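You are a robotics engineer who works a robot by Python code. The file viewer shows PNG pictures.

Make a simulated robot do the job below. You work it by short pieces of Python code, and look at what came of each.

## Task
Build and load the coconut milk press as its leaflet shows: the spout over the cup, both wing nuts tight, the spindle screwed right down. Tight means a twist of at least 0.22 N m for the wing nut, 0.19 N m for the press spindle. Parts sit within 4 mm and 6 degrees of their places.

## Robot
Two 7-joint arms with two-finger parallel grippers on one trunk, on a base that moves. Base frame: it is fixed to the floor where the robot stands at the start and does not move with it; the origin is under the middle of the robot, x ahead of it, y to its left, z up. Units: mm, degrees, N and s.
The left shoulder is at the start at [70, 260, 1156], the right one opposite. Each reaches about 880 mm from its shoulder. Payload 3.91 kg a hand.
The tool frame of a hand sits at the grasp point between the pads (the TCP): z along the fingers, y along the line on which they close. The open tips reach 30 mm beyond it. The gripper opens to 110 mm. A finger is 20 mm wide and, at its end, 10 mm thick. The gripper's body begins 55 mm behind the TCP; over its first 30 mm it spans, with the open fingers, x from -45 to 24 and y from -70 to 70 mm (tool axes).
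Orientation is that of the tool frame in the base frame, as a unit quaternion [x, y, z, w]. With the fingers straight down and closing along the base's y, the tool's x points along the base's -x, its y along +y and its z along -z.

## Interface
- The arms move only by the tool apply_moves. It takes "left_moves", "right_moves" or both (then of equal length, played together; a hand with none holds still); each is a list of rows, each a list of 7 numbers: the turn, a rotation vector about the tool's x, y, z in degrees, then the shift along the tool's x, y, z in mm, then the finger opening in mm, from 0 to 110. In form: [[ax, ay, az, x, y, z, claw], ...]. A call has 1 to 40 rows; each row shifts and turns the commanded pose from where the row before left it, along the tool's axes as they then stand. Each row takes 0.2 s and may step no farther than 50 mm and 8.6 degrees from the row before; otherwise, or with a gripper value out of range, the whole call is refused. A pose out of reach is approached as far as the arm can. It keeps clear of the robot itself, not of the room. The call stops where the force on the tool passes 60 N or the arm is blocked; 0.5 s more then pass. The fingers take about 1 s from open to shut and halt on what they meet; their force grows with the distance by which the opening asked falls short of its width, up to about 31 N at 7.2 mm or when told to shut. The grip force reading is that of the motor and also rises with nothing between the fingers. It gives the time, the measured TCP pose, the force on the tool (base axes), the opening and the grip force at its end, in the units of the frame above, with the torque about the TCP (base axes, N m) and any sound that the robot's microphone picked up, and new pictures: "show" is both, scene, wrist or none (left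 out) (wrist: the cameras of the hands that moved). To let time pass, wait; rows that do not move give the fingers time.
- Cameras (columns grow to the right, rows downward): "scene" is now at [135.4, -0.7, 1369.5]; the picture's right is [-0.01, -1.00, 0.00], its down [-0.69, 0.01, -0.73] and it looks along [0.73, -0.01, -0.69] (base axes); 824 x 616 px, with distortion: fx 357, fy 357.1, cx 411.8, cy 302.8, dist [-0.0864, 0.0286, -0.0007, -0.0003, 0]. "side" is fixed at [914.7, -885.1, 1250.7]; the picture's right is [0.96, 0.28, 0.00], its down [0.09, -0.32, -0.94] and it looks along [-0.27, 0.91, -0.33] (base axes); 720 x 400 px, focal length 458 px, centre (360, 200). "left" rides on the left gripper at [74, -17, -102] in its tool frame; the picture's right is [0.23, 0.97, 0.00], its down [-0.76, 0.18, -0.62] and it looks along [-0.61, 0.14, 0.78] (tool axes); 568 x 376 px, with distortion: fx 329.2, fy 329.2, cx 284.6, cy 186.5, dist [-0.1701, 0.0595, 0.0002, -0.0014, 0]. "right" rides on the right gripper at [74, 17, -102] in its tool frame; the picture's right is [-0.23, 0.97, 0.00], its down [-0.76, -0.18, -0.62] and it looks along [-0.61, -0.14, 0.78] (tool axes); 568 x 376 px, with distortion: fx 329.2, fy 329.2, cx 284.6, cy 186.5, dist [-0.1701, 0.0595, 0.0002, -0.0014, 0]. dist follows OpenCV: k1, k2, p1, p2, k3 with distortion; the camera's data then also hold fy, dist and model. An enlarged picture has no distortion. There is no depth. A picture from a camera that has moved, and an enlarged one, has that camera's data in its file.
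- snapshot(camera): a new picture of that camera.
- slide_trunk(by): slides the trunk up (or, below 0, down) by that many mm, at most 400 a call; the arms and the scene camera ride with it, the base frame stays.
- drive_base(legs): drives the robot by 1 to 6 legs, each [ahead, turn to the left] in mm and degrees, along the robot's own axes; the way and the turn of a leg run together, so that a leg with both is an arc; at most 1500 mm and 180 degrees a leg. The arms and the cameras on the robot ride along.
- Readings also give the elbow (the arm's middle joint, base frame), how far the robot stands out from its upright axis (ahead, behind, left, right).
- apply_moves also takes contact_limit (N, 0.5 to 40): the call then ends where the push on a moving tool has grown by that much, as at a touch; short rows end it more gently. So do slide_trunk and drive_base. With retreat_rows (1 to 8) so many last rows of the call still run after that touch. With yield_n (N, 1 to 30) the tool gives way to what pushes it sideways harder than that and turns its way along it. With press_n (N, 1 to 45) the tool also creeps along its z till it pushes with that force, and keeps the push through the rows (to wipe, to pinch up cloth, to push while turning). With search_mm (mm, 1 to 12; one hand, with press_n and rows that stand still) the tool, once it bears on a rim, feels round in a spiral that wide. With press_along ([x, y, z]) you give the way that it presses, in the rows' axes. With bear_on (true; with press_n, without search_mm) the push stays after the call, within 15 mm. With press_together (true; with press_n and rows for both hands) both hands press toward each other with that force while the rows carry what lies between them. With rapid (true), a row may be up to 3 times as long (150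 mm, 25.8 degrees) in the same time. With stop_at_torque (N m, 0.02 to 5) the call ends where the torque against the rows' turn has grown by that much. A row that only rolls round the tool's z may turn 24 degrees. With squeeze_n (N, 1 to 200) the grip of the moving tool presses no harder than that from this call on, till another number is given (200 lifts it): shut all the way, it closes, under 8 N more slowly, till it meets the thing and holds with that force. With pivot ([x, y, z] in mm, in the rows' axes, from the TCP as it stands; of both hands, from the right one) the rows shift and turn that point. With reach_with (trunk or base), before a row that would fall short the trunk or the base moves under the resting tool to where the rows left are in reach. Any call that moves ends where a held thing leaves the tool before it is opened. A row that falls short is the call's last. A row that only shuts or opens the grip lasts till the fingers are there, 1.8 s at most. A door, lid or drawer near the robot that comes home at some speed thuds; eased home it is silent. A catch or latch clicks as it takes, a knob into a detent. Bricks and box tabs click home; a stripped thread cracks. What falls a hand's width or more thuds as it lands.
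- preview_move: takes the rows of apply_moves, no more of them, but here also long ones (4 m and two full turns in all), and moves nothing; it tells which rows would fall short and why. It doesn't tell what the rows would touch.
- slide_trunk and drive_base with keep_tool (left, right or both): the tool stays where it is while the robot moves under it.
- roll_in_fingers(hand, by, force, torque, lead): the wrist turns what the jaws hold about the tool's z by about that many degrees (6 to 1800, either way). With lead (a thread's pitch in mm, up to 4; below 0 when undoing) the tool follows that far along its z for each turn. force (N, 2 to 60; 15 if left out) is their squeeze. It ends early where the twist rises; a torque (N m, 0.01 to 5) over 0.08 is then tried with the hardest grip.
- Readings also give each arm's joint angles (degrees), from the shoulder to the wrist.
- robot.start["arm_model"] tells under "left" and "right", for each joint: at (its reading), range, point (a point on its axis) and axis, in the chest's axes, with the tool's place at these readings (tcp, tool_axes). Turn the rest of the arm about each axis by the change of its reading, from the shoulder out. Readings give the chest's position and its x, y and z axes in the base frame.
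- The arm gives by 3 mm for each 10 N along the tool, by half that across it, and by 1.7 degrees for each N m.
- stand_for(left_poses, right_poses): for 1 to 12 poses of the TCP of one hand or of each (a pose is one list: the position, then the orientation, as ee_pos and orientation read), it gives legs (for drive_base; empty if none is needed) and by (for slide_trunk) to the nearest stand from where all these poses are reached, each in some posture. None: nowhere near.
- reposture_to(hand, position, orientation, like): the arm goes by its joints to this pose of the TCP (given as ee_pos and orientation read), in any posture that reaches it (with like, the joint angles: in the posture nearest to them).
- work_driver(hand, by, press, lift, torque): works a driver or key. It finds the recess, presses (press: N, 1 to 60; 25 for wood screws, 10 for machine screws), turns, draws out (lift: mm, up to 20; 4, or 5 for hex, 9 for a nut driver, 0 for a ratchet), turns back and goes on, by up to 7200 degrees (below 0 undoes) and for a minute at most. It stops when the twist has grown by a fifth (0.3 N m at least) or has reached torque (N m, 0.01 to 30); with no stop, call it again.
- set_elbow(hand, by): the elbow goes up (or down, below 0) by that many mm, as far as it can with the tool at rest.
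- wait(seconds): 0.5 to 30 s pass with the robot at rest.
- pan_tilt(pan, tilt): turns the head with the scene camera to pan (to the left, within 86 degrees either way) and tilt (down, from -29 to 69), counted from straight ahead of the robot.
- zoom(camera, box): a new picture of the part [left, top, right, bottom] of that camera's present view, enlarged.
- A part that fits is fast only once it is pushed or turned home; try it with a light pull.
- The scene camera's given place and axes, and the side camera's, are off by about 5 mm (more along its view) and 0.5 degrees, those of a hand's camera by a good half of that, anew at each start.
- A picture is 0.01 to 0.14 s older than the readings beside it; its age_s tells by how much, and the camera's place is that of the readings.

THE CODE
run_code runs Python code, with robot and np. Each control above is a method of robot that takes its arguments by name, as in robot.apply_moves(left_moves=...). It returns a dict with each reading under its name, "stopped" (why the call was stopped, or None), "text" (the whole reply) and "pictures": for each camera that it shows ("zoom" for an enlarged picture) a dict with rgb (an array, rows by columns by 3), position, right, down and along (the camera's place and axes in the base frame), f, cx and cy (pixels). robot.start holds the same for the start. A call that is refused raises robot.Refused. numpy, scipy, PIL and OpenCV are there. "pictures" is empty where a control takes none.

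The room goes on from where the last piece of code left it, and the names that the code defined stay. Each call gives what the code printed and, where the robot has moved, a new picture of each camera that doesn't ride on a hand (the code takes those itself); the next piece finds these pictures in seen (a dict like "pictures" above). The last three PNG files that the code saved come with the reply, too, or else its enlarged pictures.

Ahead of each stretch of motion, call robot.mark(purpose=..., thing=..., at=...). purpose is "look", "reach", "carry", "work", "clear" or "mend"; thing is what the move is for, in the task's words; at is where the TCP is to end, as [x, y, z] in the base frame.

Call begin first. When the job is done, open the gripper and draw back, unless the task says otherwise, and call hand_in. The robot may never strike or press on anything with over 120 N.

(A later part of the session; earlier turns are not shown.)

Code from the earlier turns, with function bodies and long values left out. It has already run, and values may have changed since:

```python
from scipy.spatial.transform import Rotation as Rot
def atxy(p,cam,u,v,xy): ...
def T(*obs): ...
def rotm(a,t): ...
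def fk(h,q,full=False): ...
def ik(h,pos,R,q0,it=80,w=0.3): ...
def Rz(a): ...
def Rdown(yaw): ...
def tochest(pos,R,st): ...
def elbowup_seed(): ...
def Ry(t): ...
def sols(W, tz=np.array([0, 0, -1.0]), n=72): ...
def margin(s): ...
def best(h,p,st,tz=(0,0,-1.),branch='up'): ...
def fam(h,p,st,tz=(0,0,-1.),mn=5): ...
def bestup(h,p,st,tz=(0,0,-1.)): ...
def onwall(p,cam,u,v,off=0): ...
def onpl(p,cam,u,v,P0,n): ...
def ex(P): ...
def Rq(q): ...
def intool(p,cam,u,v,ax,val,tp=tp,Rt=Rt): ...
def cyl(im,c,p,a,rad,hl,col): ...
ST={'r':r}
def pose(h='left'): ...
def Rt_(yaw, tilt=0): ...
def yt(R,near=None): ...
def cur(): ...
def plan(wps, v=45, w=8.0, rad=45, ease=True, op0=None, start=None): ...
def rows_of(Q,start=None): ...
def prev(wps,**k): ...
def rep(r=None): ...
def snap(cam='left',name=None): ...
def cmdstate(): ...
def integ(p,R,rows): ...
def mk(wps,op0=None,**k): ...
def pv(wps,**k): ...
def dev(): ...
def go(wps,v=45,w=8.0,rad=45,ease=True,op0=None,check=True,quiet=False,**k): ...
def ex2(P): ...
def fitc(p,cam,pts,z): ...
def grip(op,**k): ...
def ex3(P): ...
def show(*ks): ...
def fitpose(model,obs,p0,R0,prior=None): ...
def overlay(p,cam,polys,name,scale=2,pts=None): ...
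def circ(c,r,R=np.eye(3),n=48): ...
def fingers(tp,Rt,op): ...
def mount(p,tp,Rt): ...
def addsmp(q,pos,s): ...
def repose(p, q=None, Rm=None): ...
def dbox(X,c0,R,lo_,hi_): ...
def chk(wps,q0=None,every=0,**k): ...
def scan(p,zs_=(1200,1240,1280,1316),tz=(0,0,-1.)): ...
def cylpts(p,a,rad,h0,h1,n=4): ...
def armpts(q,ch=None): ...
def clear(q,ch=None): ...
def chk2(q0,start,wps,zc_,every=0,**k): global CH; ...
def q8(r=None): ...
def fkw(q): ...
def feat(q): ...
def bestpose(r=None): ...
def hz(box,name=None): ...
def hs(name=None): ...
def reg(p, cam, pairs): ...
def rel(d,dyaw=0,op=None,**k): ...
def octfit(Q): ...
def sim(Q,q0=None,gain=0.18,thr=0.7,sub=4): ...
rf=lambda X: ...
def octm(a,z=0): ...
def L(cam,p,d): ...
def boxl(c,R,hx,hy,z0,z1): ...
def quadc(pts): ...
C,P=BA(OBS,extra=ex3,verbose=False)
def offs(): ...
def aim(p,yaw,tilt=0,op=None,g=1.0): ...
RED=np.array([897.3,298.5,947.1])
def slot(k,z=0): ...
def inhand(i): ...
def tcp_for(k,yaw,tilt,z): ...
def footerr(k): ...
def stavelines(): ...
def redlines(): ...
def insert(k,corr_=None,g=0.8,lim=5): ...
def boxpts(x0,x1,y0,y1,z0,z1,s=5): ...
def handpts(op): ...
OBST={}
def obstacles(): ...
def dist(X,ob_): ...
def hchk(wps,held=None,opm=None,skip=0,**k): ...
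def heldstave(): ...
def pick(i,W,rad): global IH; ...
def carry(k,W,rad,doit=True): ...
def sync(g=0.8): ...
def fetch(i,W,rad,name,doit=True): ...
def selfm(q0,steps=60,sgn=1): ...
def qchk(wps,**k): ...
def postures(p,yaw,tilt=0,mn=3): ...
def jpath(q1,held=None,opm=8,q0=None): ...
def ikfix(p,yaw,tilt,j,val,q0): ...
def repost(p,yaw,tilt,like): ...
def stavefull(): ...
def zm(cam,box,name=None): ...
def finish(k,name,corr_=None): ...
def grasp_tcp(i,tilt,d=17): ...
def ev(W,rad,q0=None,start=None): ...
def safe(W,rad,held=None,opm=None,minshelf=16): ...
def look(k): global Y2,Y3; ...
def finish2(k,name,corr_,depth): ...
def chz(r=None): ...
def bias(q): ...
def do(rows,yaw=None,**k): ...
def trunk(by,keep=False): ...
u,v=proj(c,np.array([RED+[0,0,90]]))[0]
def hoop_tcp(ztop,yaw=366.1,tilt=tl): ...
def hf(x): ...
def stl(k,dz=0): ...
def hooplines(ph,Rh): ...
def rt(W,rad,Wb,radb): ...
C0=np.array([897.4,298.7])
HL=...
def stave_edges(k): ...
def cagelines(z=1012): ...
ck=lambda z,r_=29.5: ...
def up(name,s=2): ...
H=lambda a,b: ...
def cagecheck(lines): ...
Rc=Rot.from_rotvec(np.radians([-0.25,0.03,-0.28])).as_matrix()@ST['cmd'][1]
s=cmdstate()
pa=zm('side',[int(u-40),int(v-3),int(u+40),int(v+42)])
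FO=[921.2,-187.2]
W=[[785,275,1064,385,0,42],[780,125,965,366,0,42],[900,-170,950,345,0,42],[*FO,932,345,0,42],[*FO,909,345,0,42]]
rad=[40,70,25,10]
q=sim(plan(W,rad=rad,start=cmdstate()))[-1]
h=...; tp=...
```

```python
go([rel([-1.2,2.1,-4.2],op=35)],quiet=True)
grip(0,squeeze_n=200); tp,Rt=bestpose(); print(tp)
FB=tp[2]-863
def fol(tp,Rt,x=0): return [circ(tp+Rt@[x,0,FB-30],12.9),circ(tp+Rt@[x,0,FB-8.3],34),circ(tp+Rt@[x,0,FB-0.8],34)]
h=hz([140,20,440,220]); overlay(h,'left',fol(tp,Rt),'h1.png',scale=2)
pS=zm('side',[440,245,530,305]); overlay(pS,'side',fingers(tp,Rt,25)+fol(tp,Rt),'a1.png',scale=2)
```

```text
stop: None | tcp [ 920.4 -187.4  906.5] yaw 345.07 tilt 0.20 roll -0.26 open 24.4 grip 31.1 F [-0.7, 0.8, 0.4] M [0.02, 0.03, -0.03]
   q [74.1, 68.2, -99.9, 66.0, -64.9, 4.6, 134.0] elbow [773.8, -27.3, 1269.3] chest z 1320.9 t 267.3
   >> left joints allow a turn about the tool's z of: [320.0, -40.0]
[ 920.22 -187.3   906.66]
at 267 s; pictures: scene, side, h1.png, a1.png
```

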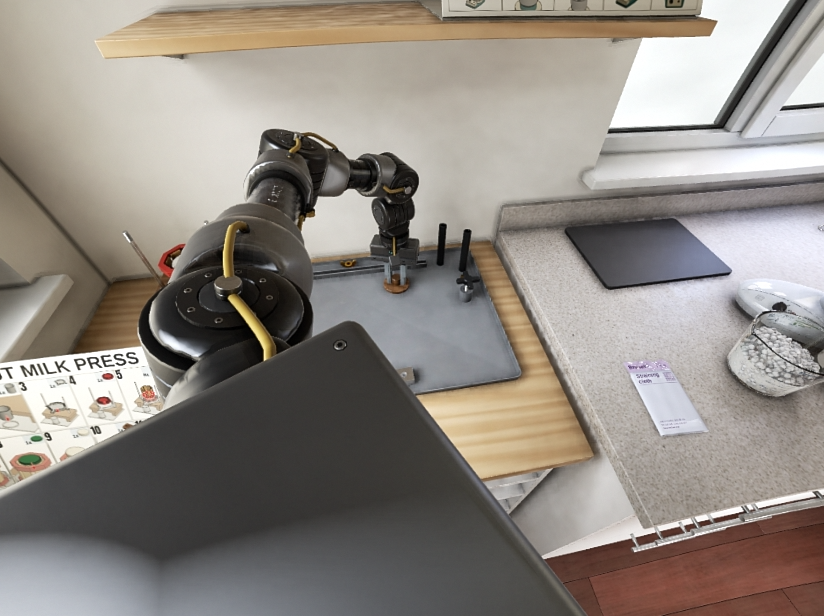

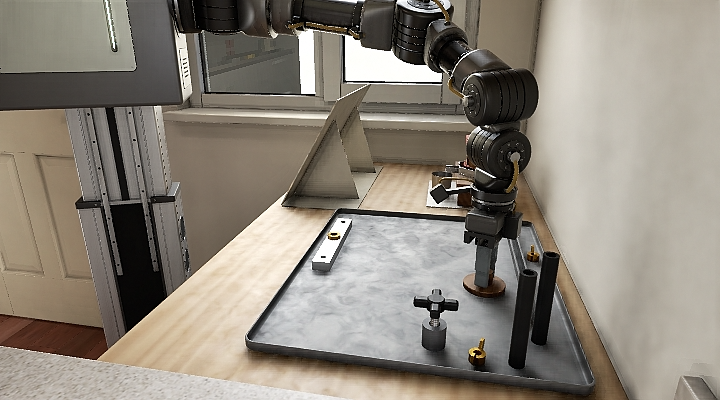

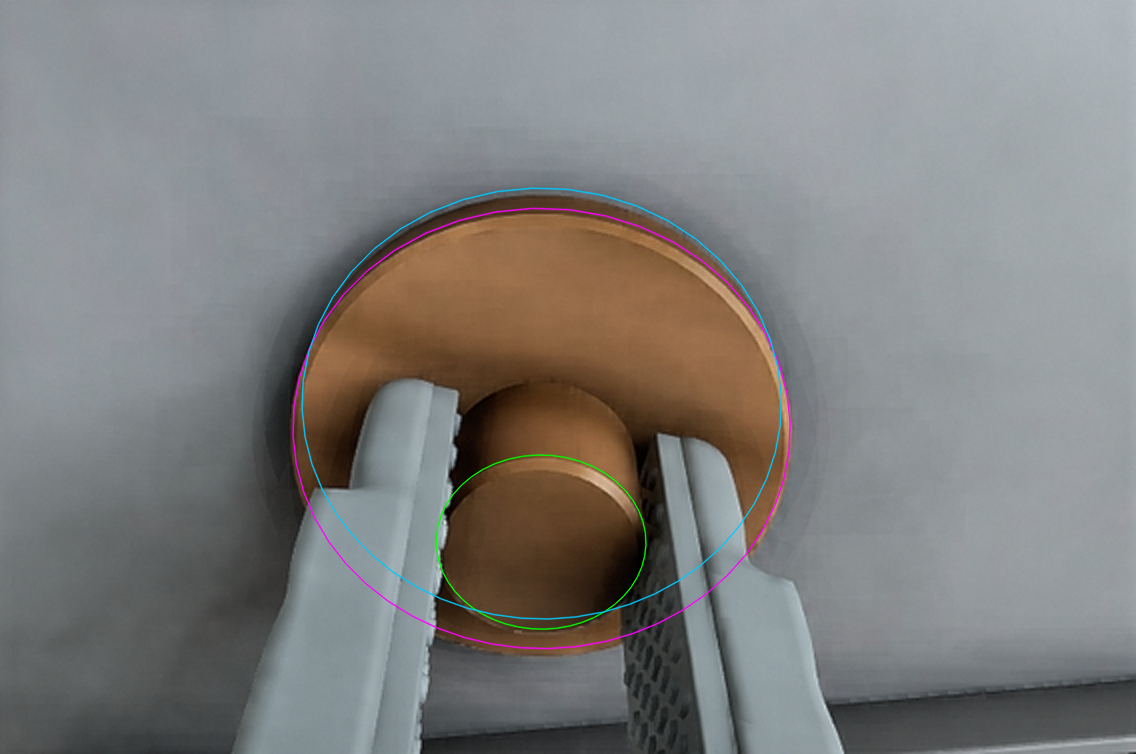

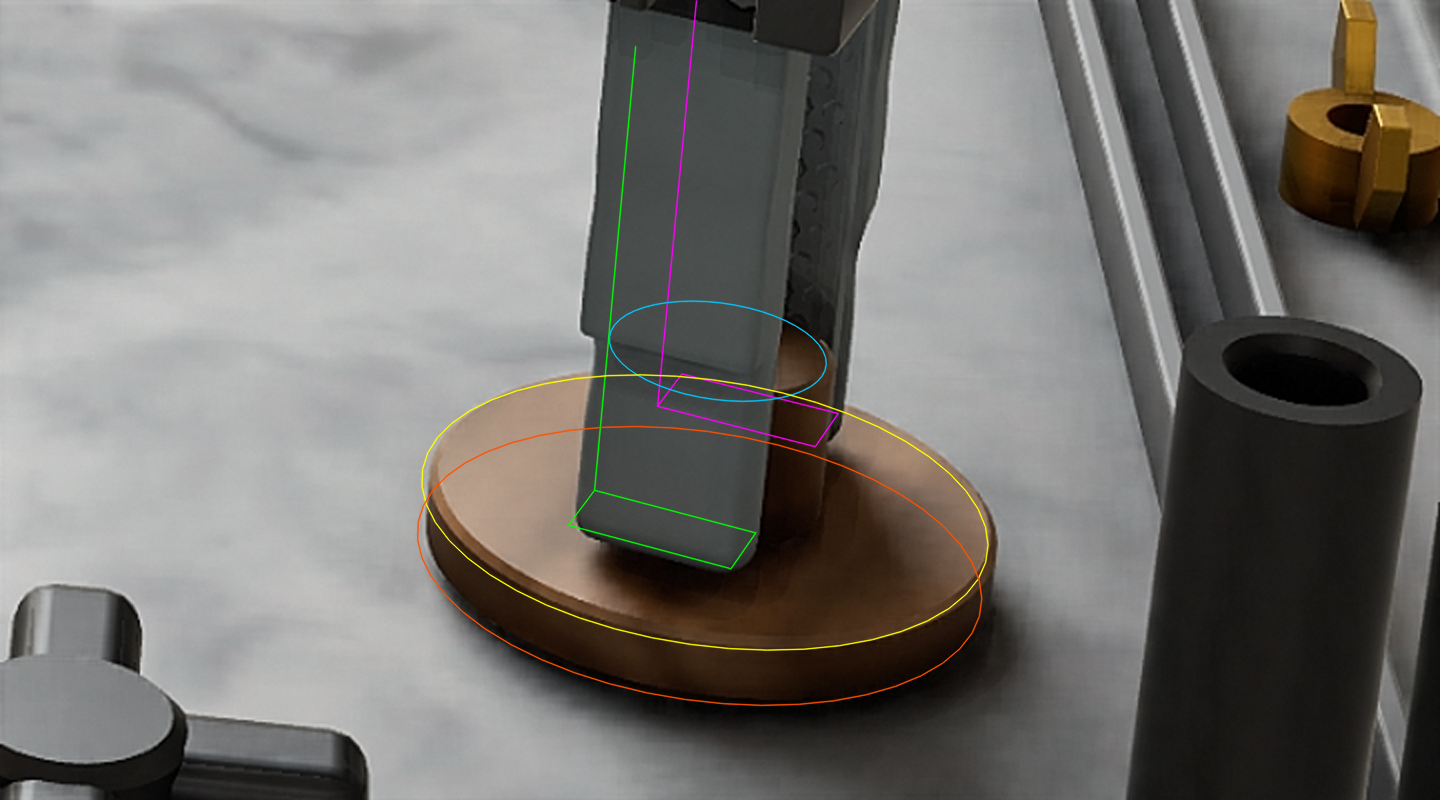

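```python
FK=cylpts(np.array([-1,0,0]),np.array([0,0,1.]),34,FB-9,FB)
t=np.array([896.0,299.0])
W=[[918,-184,945,345,0,0],[785,130,975,366,0,0],[780,280,1076,366,0,0],[*t,1074,366,0,0],[*t,1066,366,0,0]]
rad=[20,70,40,8]
robot.mark(purpose='carry',thing='follower',at=[896,299,1051])
def cagecheck(lines,r_=30):
    h=hz([140,0,440,200]); overlay(h,'left',lines+HL+cagelines(1012)+[circ(np.array([*P['rodN'][:2],929]),5),circ(np.array([*P['rodF'][:2],929]),5)],'h1.png',scale=2)
    pa=zm('side',[int(u-32),int(v-10),int(u+32),int(v+26)]); overlay(pa,'side',HL+[circ(np.array([*C0,lines[-1][0,2]]),r_)],'a1.png',scale=2)
if safe(W,rad,held=FK,opm=25):
    r=go(W,rad=rad,v=40); tp,Rt=bestpose(); print(t,offs(),tp,{k:int(x) for k,x in clear(ST['r']['left_joint angles']).items()})
    cagecheck(fol(tp,Rt,-1),34)
```

```text
{'n': 17, 'err': np.float64(0.2), 'shelf': 39, 'leaf': 149, 'j1': (48, 79), 'j5': -70, 'q4': 51, 'end': [49, 111, -96, 52, -60, 38, 106]} 17 rows: every row is in reach
   hand: {'hoop': 19.0, 'held-hoop': 5.3, 'held-st0': 9.5, 'held-st1': 9.4, 'held-st2': 9.3, 'held-st3': 9.4, 'held-st4': 9.4, 'held-st5': 9.5, 'held-st6': 9.6, 'held-st7': 9.6}
stop: None | tcp [ 895.9  298.3 1063.9] yaw 365.96 tilt 0.02 roll -0.34 open 24.4 grip 30.7 F [-0.3, -0.4, -1.1] M [0.0, 0.0, -0.01]
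   q [53.9, 109.9, -95.3, 48.1, -66.2, 34.9, 100.7] elbow [675.8, 195.5, 1378.9] chest z 1321.8 t 271.4
   >> left joints allow a turn about the tool's z of: [360.0, -80.0]
   meas-cmd [-0.1 -0.7 -2.1] [-0.34, -0.02, -0.04] right [156.9, -519.5, 1365.1]
[896. 299.] [ 0.22 -1.23 -1.06] [ 896.22  297.77 1064.94] {'shelf': 41, 'bracket': 61, 'leaflet': 176, 'wall': 83}
at 271 s; pictures: scene, side, h1.png, a1.png
```

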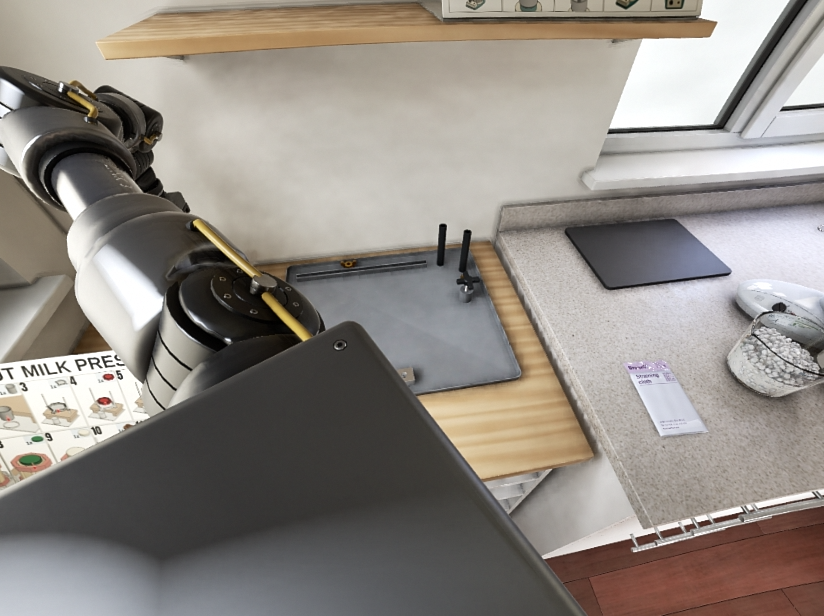

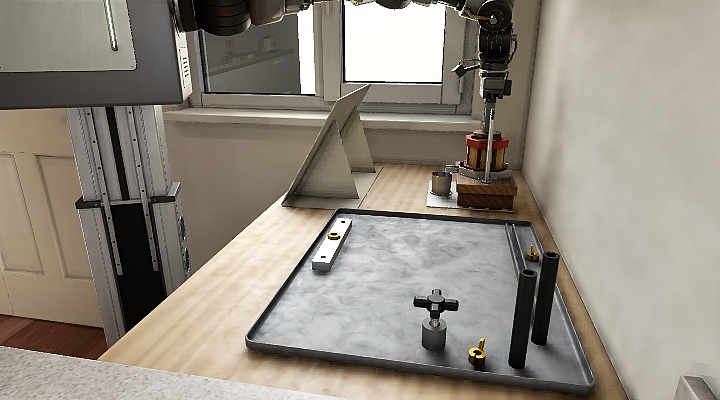

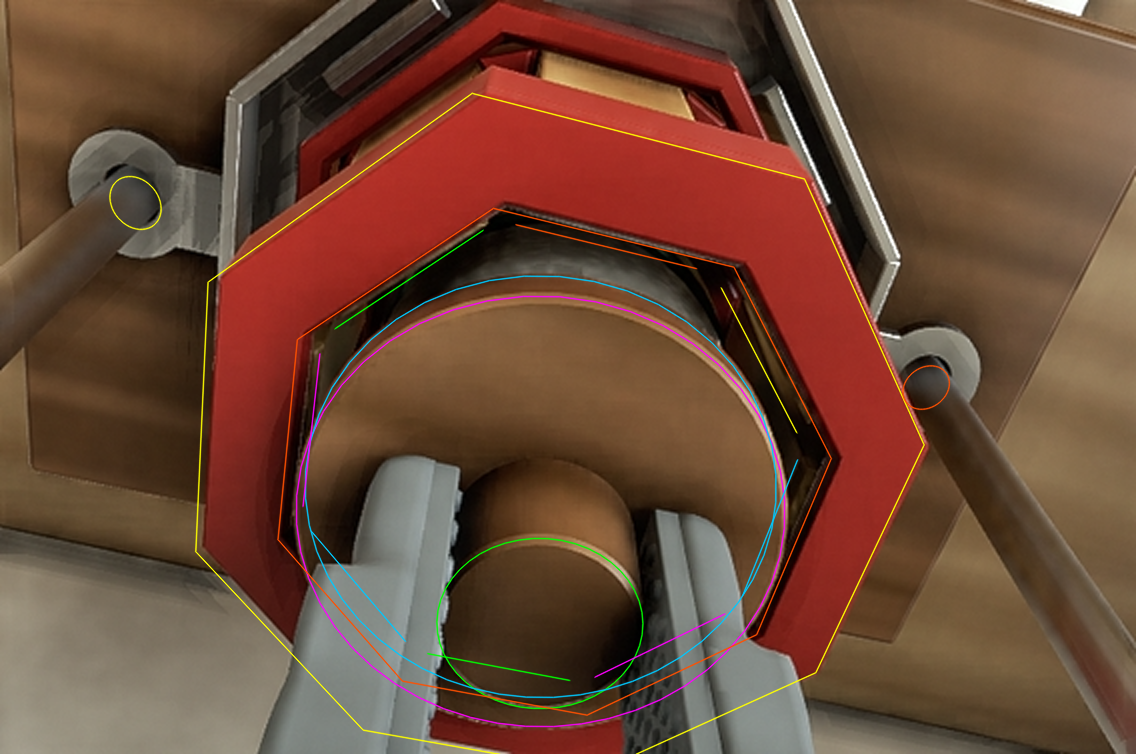

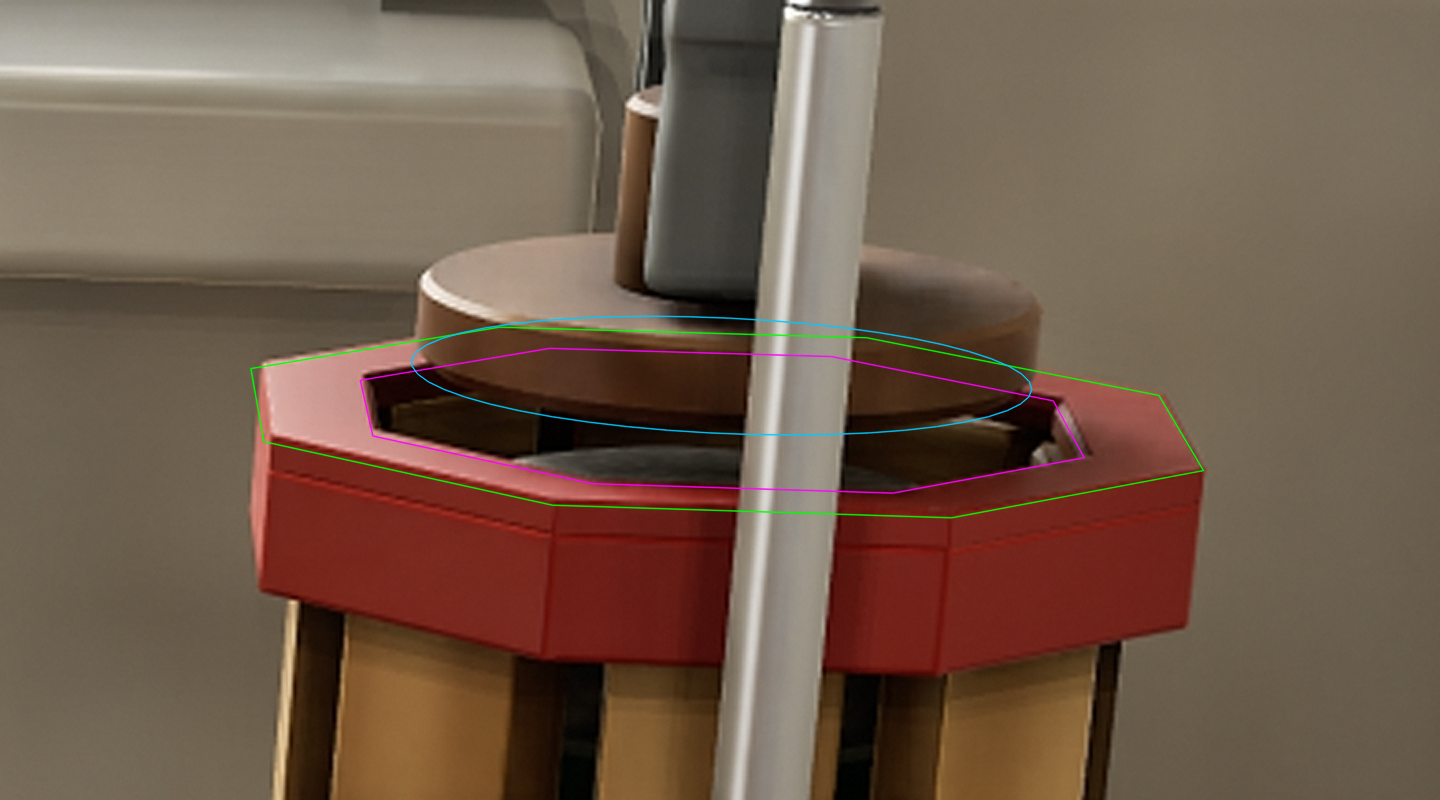

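```python
r=go([rel([0,1.3,-3]),rel([0,1.3,-20])],v=3.5,ease=False,rad=1,contact_limit=3)
tp,Rt=bestpose(); print(offs(),tp,'bottom',tp[2]-FB)
cagecheck(fol(tp,Rt,-1),34)
```

```text
stop: stopped in row 6 (left hand): the force on the tool changed by as much as was asked; the commanded pose now lies on the row's line, as far along as the tool got | tcp [ 897.3  299.  1051.8] yaw 365.96 tilt 0.13 roll -0.34 open 24.4 grip 31.0 F [0.3, 0.0, 0.4] M [0.0, 0.03, 0.01]
   q [56.3, 109.0, -98.8, 47.3, -64.6, 35.1, 101.2] elbow [677.9, 190.0, 1372.6] chest z 1321.7 t 273.1
   >> left joints allow a turn about the tool's z of: [360.0, -90.0]
   >> stopped in row 6 (left hand): the force on the tool changed by as much as was asked; the commanded pose now lies on the row's line, as far along as the tool got
   meas-cmd [ 1.3 -1.3  0. ] [-0.35, 0.1, -0.04] right [157.0, -518.6, 1365.3]
[ 0.55 -0.34  0.59] [ 896.55  299.96 1052.39] bottom 1008.7284123075558
at 273 s; pictures: scene, side, h1.png, a1.png
```

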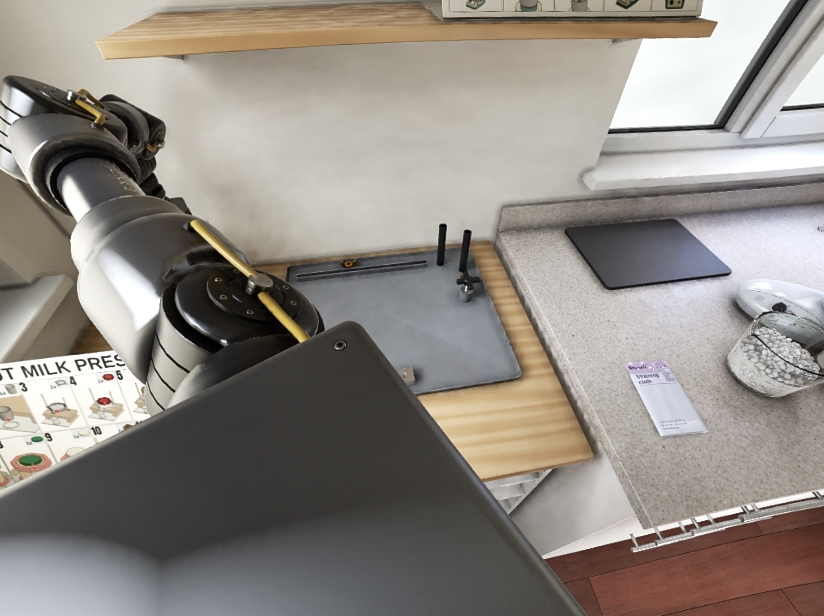

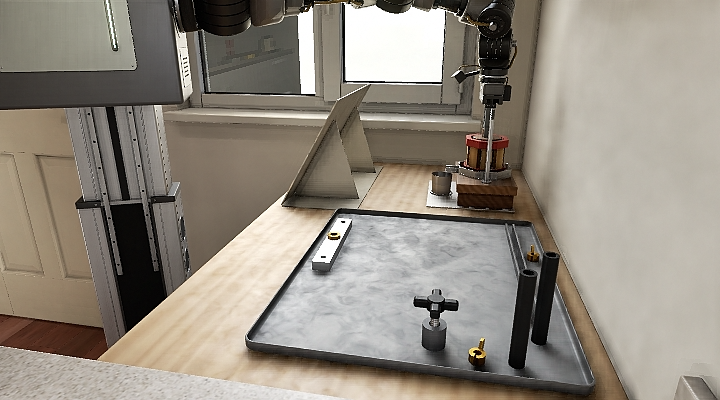

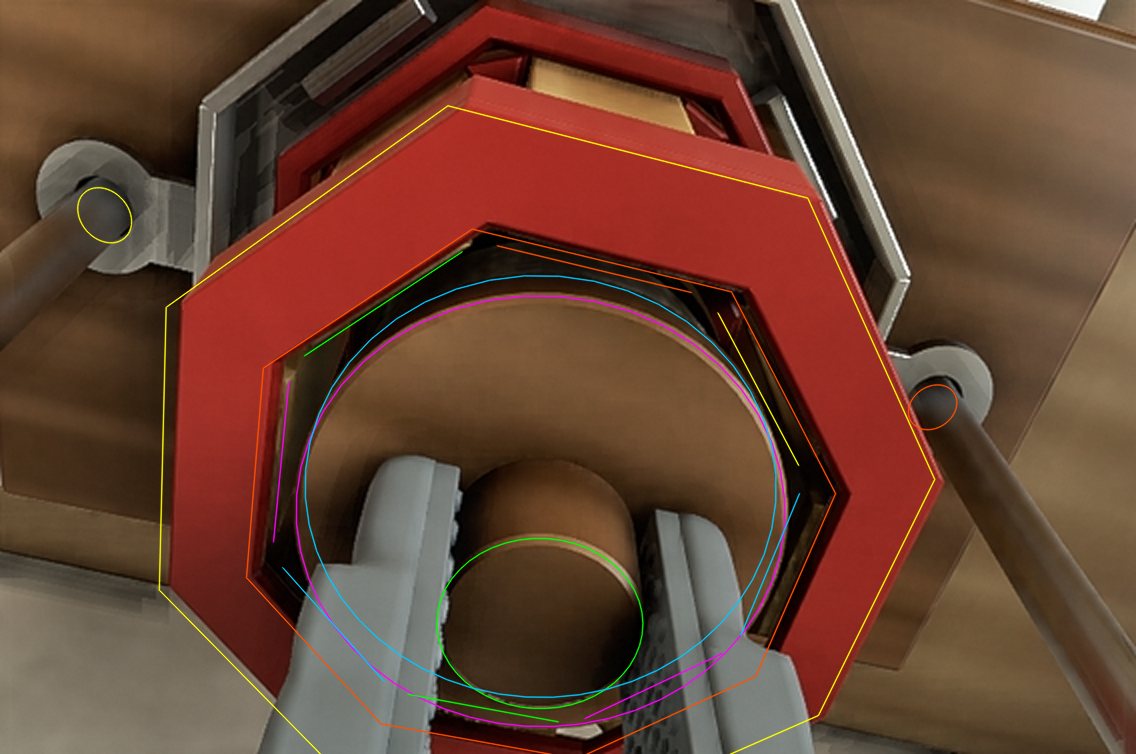

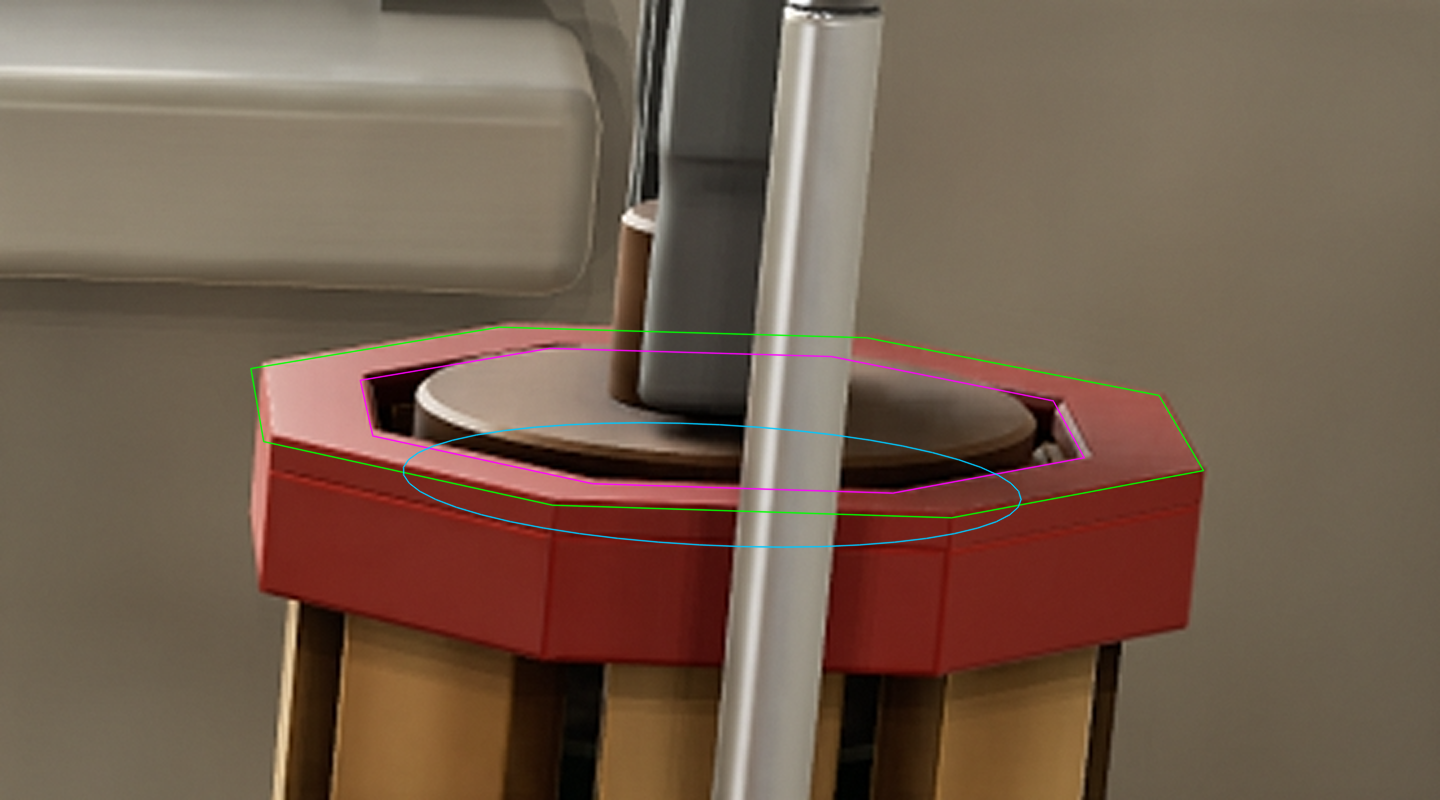

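```python
pa=zm('side',[int(u-24),int(v+3),int(u+30),int(v+43)])
im=np.clip((pa['rgb']/255.)**0.5*300,0,255).astype(np.uint8); q=dict(pa); q['rgb']=im
def arc(z,r_=30): 
    a=np.radians(np.linspace(180,360,60)); return np.c_[C0[0]+r_*np.cos(a),C0[1]+r_*np.sin(a),np.full(60,z)]
overlay(q,'side',[arc(z)[k] for z in (950,960,970,980,990,1000) for k in (slice(16,20),slice(38,42))],'a1.png',scale=2)
```

```text
at 273 s; pictures: a1.png
```

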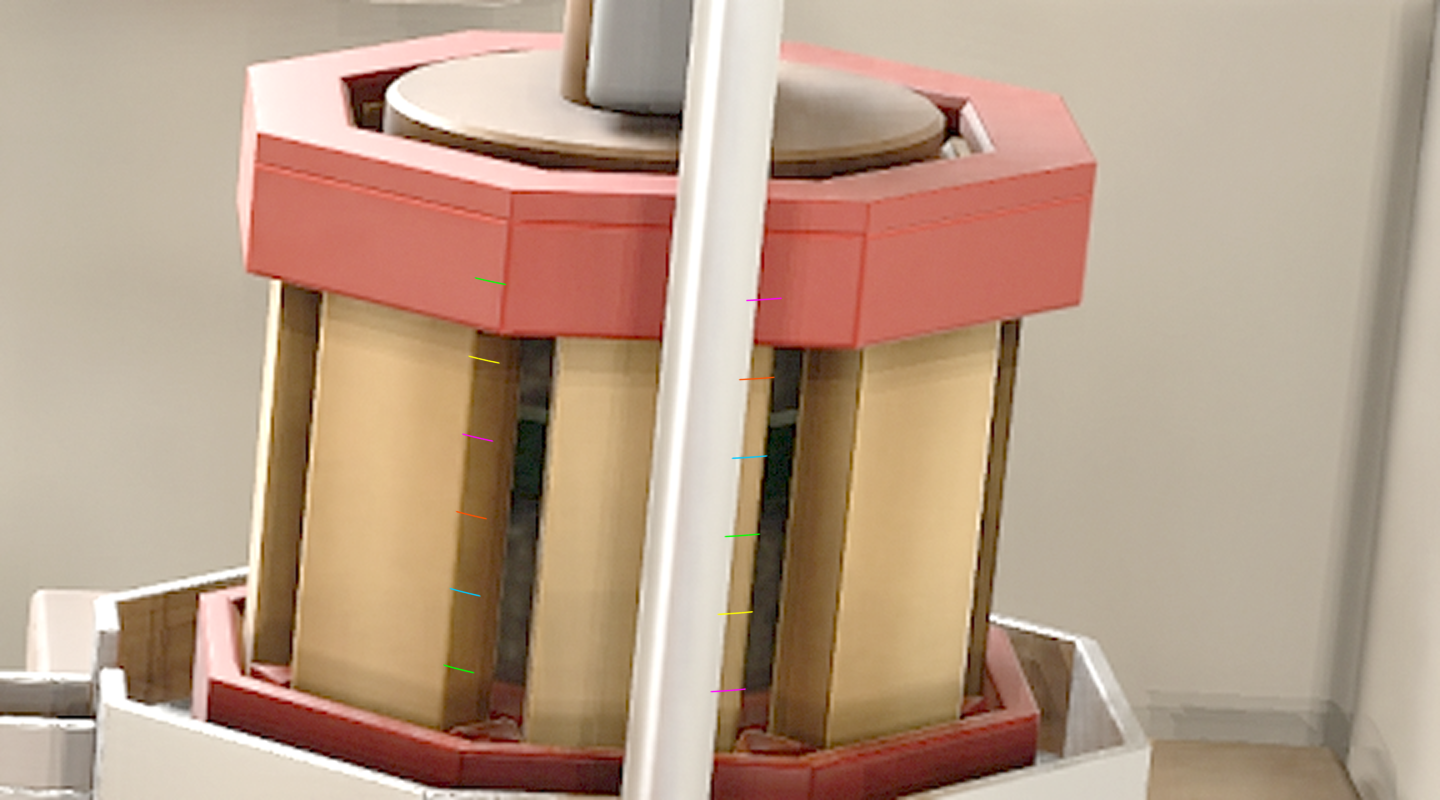

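```python
robot.mark(purpose='clear',thing='follower',at=[896,300,1082])
grip(40)
W=[rel([0,0,29])]; print(ev(W,5))
go(W,v=20); tp,Rt=bestpose(); print(tp,offs())
OBST['knob']=('cyl',RED,13,1040)
h=hz([130,0,450,212]); overlay(h,'left',[circ(np.array([*C0,1017.5]),34),circ(np.array([*C0,1039]),13)]+HL,'h1.png',scale=2)
pa=zm('side',[int(u-32),int(v-10),int(u+32),int(v+26)]); overlay(pa,'side',HL+[circ(np.array([*C0,1017.5]),34),circ(np.array([*C0,1039]),13)],'a1.png',scale=2)
```

```text
stop: None | tcp [ 895.9  300.2 1052.1] yaw 365.96 tilt 0.13 roll -0.34 open 40.5 grip 0.0 F [0.1, 1.2, 0.0] M [0.0, 0.01, 0.01]
   q [56.6, 109.2, -99.0, 47.6, -64.5, 34.9, 101.3] elbow [676.5, 194.5, 1369.6] chest z 1321.8 t 273.9
   >> left joints allow a turn about the tool's z of: [360.0, -90.0]
{'n': 1, 'err': np.float64(0.1), 'shelf': 35, 'leaf': 181, 'j1': (50, 50), 'j5': -66, 'q4': 48, 'end': [50, 111, -92, 48, -67, 36, 101]}
stop: None | tcp [ 896.8  298.9 1080.5] yaw 365.96 tilt 0.13 roll -0.34 open 40.5 grip 0.0 F [-0.6, 0.4, 0.6] M [-0.02, -0.05, 0.0]
   q [50.6, 110.4, -92.0, 47.2, -67.9, 36.1, 99.4] elbow [674.3, 191.1, 1385.1] chest z 1321.7 t 274.9
   >> left joints allow a turn about the tool's z of: [360.0, -80.0]
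   meas-cmd [ 0.8 -1.4 -0.3] [-0.35, 0.1, -0.04] right [155.8, -519.2, 1363.7]
[ 896.57  299.4  1080.64] [ 0.57 -0.9  -0.16]
at 275 s; pictures: scene, side, h1.png, a1.png
```

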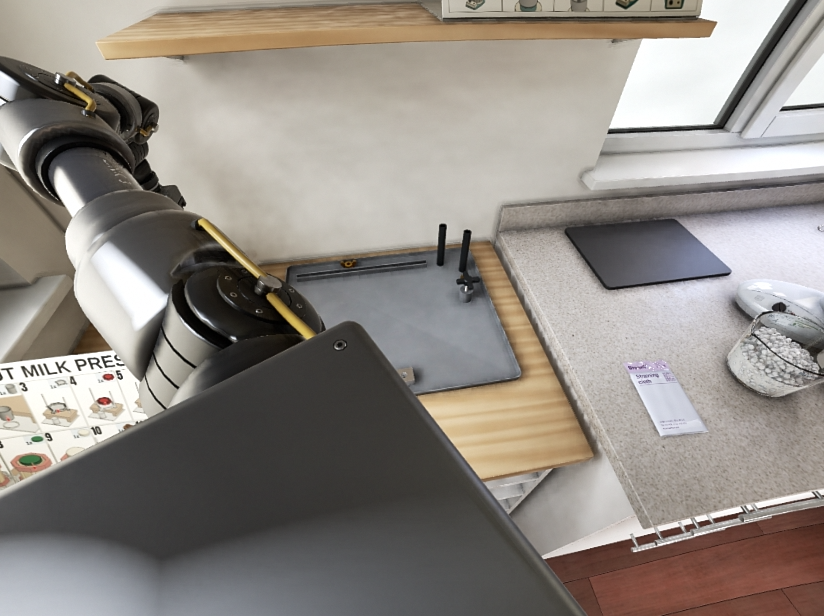

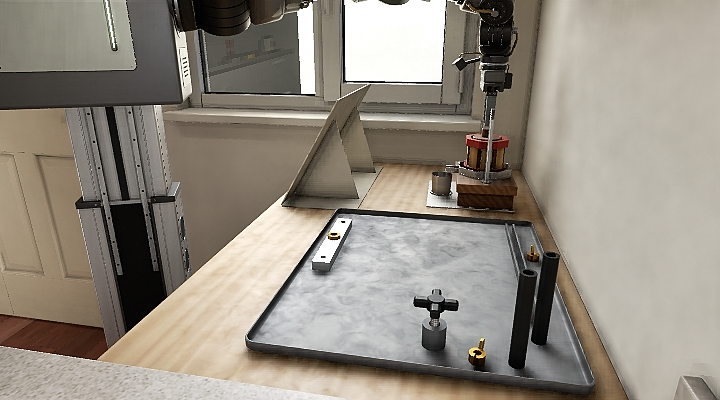

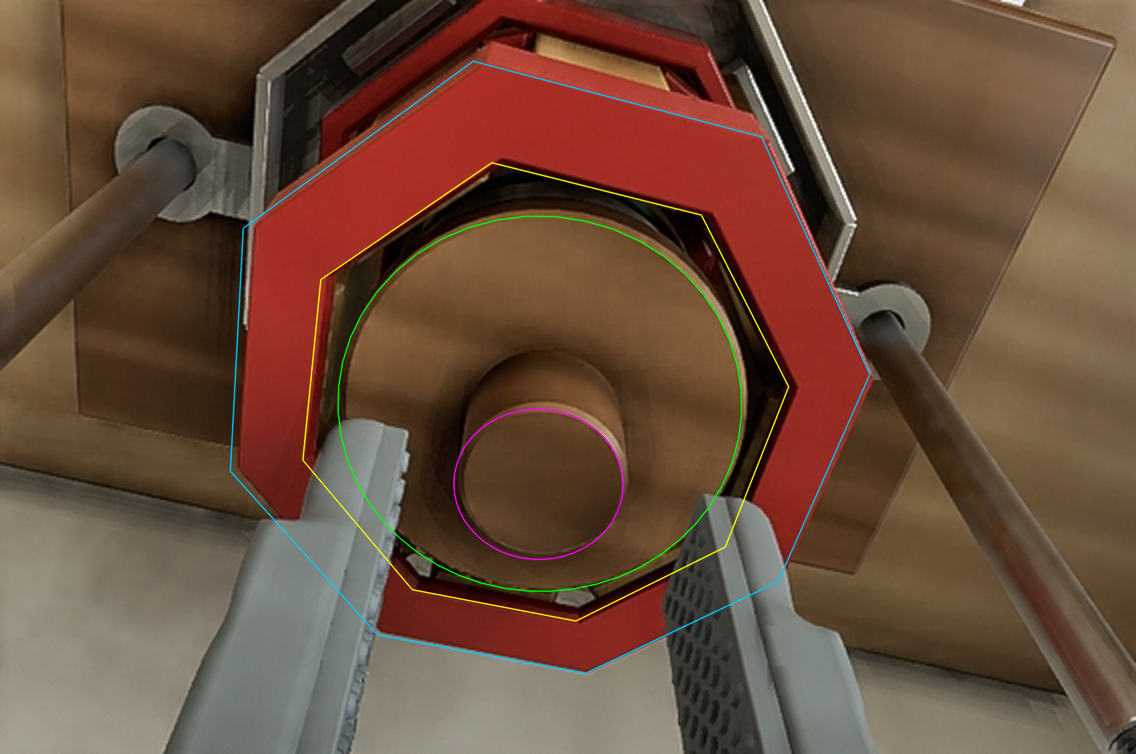

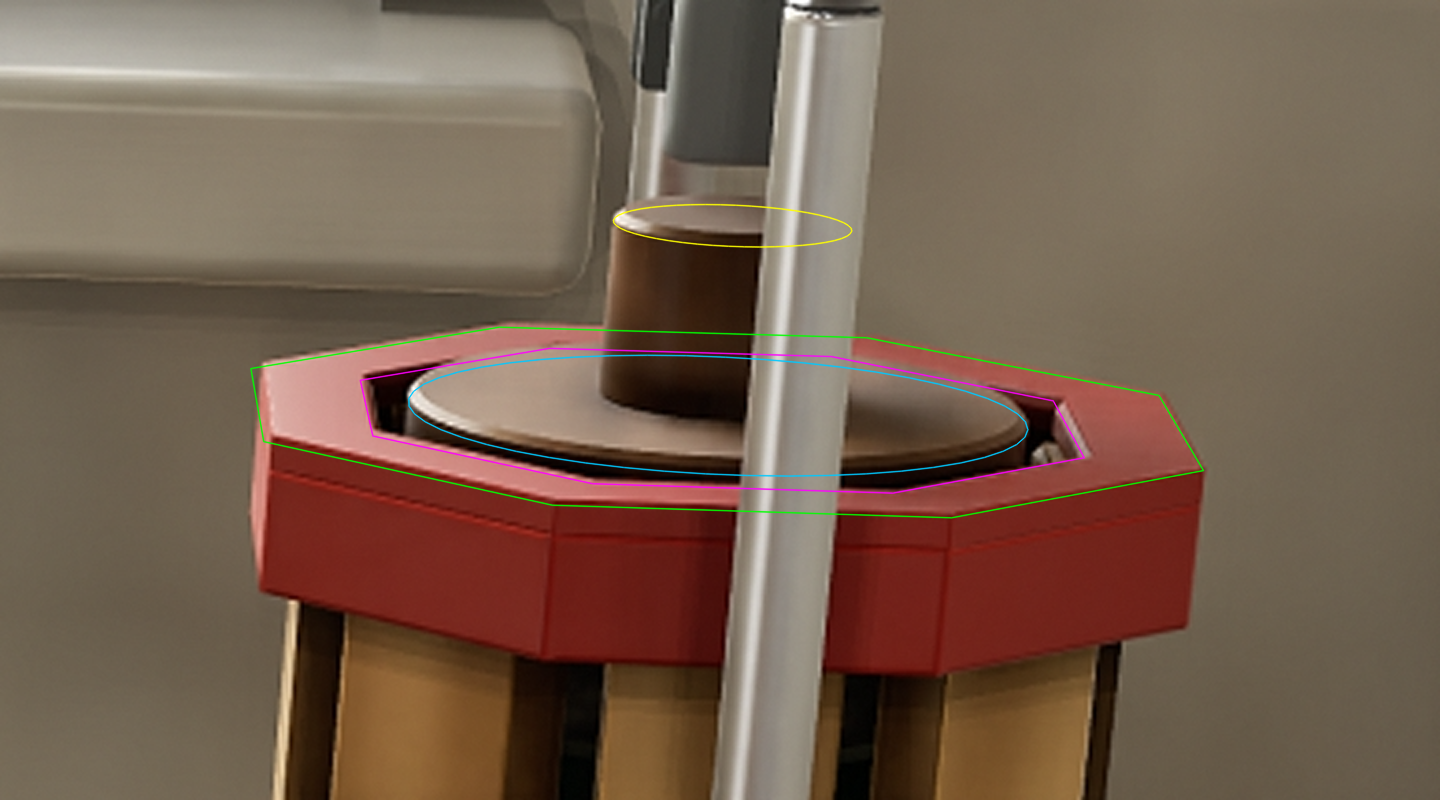

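```python
pA=zm('side',[495,240,585,290],'a.png'); pB=zm('scene',[420,212,490,264],'b.png')
T1=np.array([998.9,-312.9]); T2=np.array([968.2,-371.0]); RN=P['rodN'][:2]; RF=P['rodF'][:2]
def ax(yaw,tilt): return Rt_(yaw,tilt)[:,2]
for tilt,gz in ((-56,960),(-45,965),(-65,955)):
  for yw in (337,320):
    a=ax(yw,tilt); g=np.array([*T1,gz])-10*a
    W=[[785,275,1075,366,-5,40],[790,125,985,355,-25,40],[*(g-70*a),yw,tilt,40],[*g,yw,tilt,40]]; rad=[40,70,30]
    e=ev(W,rad); print(tilt,gz,yw,e)
    q=sim(plan(W,rad=rad,start=cmdstate()))[-1]
    a2=ax(366,tilt); top=np.array([*RF,1108+gz-863])-10*a2; bot=np.array([*RF,929+gz-863])-10*a2
    Wb=[[*(g+[-10,5,50]),yw,tilt,0],[840,100,1080,355,tilt,0],[*(top+[-50,-20,0]),366,tilt,0],[*top,366,tilt,0],[*bot,366,tilt,0]]
    print('    ',ev(Wb,[30,80,30,1],q0=q,start=W[-1]))
```

```text
-56 960 337 {'n': 19, 'err': np.float64(0.2), 'shelf': 52, 'leaf': 96, 'j1': (57, 90), 'j5': -66, 'q4': 61, 'end': [77, 69, -116, 87, -10, -45, 126]}
     {'n': 24, 'err': np.float64(0.2), 'shelf': 64, 'leaf': 73, 'j1': (44, 81), 'j5': -19, 'q4': 79, 'end': [72, 131, -144, 79, 27, -5, 120]}
-56 960 320 {'n': 19, 'err': np.float64(0.2), 'shelf': 52, 'leaf': 97, 'j1': (57, 93), 'j5': -66, 'q4': 60, 'end': [78, 73, -121, 84, 4, -26, 110]}
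     {'n': 24, 'err': np.float64(0.2), 'shelf': 64, 'leaf': 73, 'j1': (43, 83), 'j5': -5, 'q4': 79, 'end': [72, 131, -144, 79, 27, -5, 120]}
-45 965 337 {'n': 19, 'err': np.float64(0.1), 'shelf': 52, 'leaf': 100, 'j1': (57, 86), 'j5': -66, 'q4': 61, 'end': [79, 69, -108, 83, -30, -34, 131]}
     {'n': 24, 'err': np.float64(0.2), 'shelf': 59, 'leaf': 117, 'j1': (38, 85), 'j5': -44, 'q4': 78, 'end': [64, 129, -136, 78, 15, 3, 125]}
-45 965 320 {'n': 19, 'err': np.float64(0.1), 'shelf': 52, 'leaf': 101, 'j1': (57, 88), 'j5': -66, 'q4': 60, 'end': [79, 73, -111, 82, -18, -20, 113]}
     {'n': 24, 'err': np.float64(0.2), 'shelf': 59, 'leaf': 118, 'j1': (38, 85), 'j5': -35, 'q4': 78, 'end': [64, 129, -136, 78, 15, 3, 125]}
-65 955 337 {'n': 19, 'err': np.float64(0.2), 'shelf': 52, 'leaf': 91, 'j1': (57, 96), 'j5': -66, 'q4': 60, 'end': [75, 67, -124, 86, 10, -51, 119]}
     {'n': 24, 'err': np.float64(0.2), 'shelf': 71, 'leaf': 36, 'j1': (39, 82), 'j5': 6, 'q4': 77, 'end': [83, 135, -147, 78, 33, -7, 111]}
-65 955 320 {'n': 19, 'err': np.float64(0.2), 'shelf': 51, 'leaf': 92, 'j1': (57, 102), 'j5': -66, 'q4': 60, 'end': [78, 69, -134, 82, 24, -31, 109]}
     {'n': 24, 'err': np.float64(0.2), 'shelf': 69, 'leaf': 38, 'j1': (43, 82), 'j5': 17, 'q4': 77, 'end': [83, 135, -147, 78, 33, -7, 111]}
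at 275 s; pictures: a.png, b.png
```

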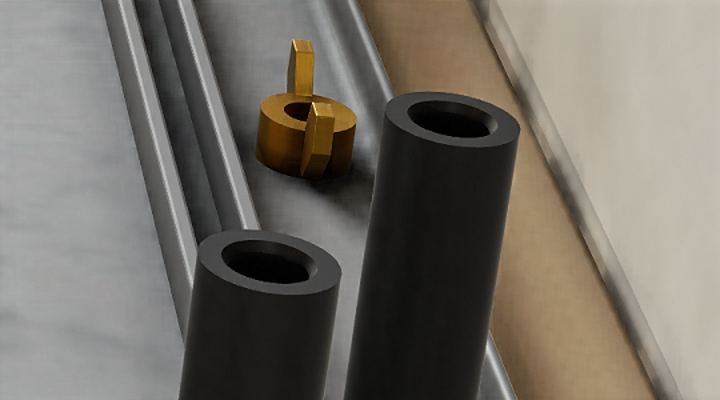

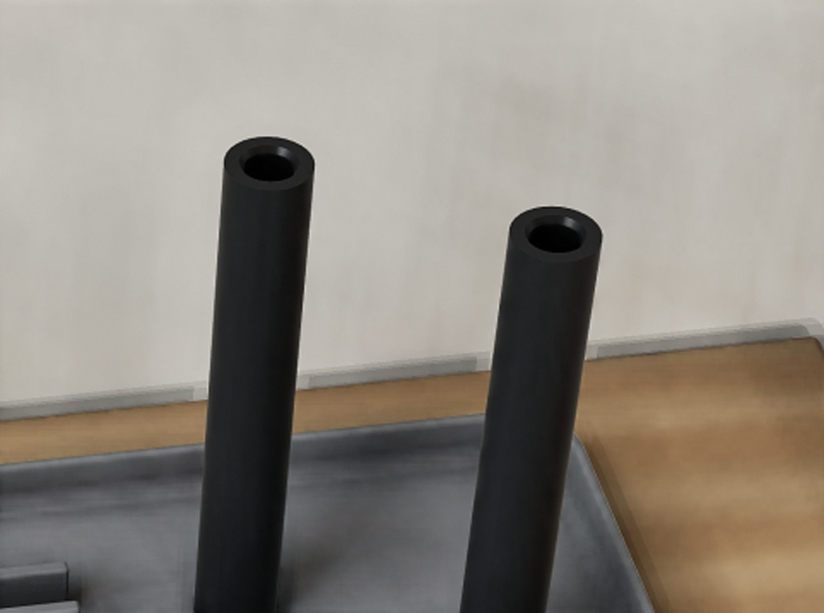

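```python
print(T(('side',pA,452,119),('scene',pB,269,163)),T(('side',pA,269,262),('scene',pB,556,234)))
print(fitc(pA,'side',[(385,112),(410,94),(450,93),(500,107),(520,128),(500,146),(450,146),(405,131)],993),fitc(pA,'side',[(197,255),(225,232),(270,231),(320,248),(342,272),(320,292),(270,293),(220,277)],993))
OBST['rack']=('box',np.array([983,-90,869]),Rz(5),np.array([-14,-200,-6]),np.array([14,200,8]))
OBST['traytop']=('box',np.array([800,-150,860]),Rz(5),np.array([-300,-300,-6]),np.array([300,300,3]))
tube1=OBST.pop('tube1')
tilt=-50; gz=920
def tubepts(tilt,h0,h1):
    upv=Rt_(366,tilt).T@[0,0,1]; return cylpts(np.array([0,0,10.]),upv,10,h0,h1,12)
TK=tubepts(tilt,863-gz,993-gz)
for yw in (337,325):
    a=ax(yw,tilt); g=np.array([*T1,gz])-10*a
    W=[[785,275,1078,366,-5,40],[790,125,990,355,-25,40],[*(g-80*a),yw,tilt,40],[*g,yw,tilt,40]]; rad=[40,70,30]
    print(safe(W,rad))
    q=sim(plan(W,rad=rad,start=cmdstate()))[-1]
    for R_ in (RF,RN):
        a2=ax(366,tilt); top=np.array([*R_,1108+gz-863])-10*a2; bot=np.array([*R_,929+gz-863])-10*a2
        Wb=[[*(g+[-10,5,50]),yw,tilt,0],[840,60,1080,355,tilt,0],[*(top+[-50,-20,4]),366,tilt,0],[*top,366,tilt,0],[*bot,366,tilt,0]]
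        print('    ',ev(Wb,[30,80,30,1],q0=q,start=W[-1]))
        o=obstacles(); X=handpts(30)@Rt_(366,tilt).T
        print({n:round(min(dist(X+bot+[0,0,dz],ob_) for dz in range(0,180,6)),1) for n,ob_ in o.items() if n in ('hoop','cup','knob','tray','block','rodN','rodF','st2','st6','st3','st5')})
```

```text
(array([ 998.99, -312.76,  992.47]), array([0.19, 0.19])) (array([ 968.74, -370.74,  992.49]), array([0.14, 0.14]))
(array([ 998.81, -314.45]), np.float64(10.04), array([ 0.08, -0.19,  0.1 ,  0.18, -0.22, -0.  ,  0.12, -0.07])) (array([ 968.57, -371.88]), np.float64(9.96), array([ 0.16, -0.12,  0.12, -0.14,  0.05,  0.08, -0.07, -0.1 ]))
{'n': 19, 'err': np.float64(0.2), 'shelf': 52, 'leaf': 99, 'j1': (57, 88), 'j5': -66, 'q4': 61, 'end': [74, 65, -114, 80, -15, -38, 130]} 19 rows: every row is in reach
   hand: {'tube2': 20.0, 'knob': 11.9, 'rack': 22.9}
True
     {'n': 24, 'err': np.float64(0.2), 'shelf': 65, 'leaf': 82, 'j1': (49, 79), 'j5': -27, 'q4': 75, 'end': [80, 131, -143, 75, 16, 0, 116]}
{'hoop': np.float64(1.5), 'cup': np.float64(64.8), 'knob': np.float64(32.2), 'st2': np.float64(11.7), 'st3': np.float64(16.0), 'st5': np.float64(49.9), 'st6': np.float64(74.8), 'rodN': np.float64(113.4), 'rodF': np.float64(10.0), 'tray': np.float64(18.0), 'block': np.float64(40.4)}
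     {'n': 20, 'err': np.float64(0.2), 'shelf': 65, 'leaf': 95, 'j1': (64, 84), 'j5': -27, 'q4': 84, 'end': [85, 131, -128, 102, -2, -28, 109]}
{'hoop': np.float64(0.6), 'cup': np.float64(81.2), 'knob': np.float64(31.2), 'st2': np.float64(73.7), 'st3': np.float64(48.8), 'st5': np.float64(15.0), 'st6': np.float64(10.8), 'rodN': np.float64(10.0), 'rodF': np.float64(113.1), 'tray': np.float64(18.0), 'block': np.float64(40.4)}
{'n': 19, 'err': np.float64(0.2), 'shelf': 51, 'leaf': 99, 'j1': (57, 90), 'j5': -66, 'q4': 61, 'end': [74, 68, -118, 79, -4, -27, 118]} 19 rows: every row is in reach
   hand: {'tube2': 21.2, 'knob': 11.9, 'rack': 24.8}
True
     {'n': 24, 'err': np.float64(0.2), 'shelf': 66, 'leaf': 82, 'j1': (49, 79), 'j5': -19, 'q4': 75, 'end': [80, 131, -143, 75, 16, 0, 116]}
{'hoop': np.float64(1.5), 'cup': np.float64(64.8), 'knob': np.float64(32.2), 'st2': np.float64(11.7), 'st3': np.float64(16.0), 'st5': np.float64(49.9), 'st6': np.float64(74.8), 'rodN': np.float64(113.4), 'rodF': np.float64(10.0), 'tray': np.float64(18.0), 'block': np.float64(40.4)}
     {'n': 20, 'err': np.float64(0.2), 'shelf': 66, 'leaf': 97, 'j1': (62, 83), 'j5': -24, 'q4': 83, 'end': [83, 130, -128, 102, 0, -28, 111]}
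{'hoop': np.float64(0.6), 'cup': np.float64(81.2), 'knob': np.float64(31.2), 'st2': np.float64(73.7), 'st3': np.float64(48.8), 'st5': np.float64(15.0), 'st6': np.float64(10.8), 'rodN': np.float64(10.0), 'rodF': np.float64(113.1), 'tray': np.float64(18.0), 'block': np.float64(40.4)}
at 275 s; pictures: scene, side
```

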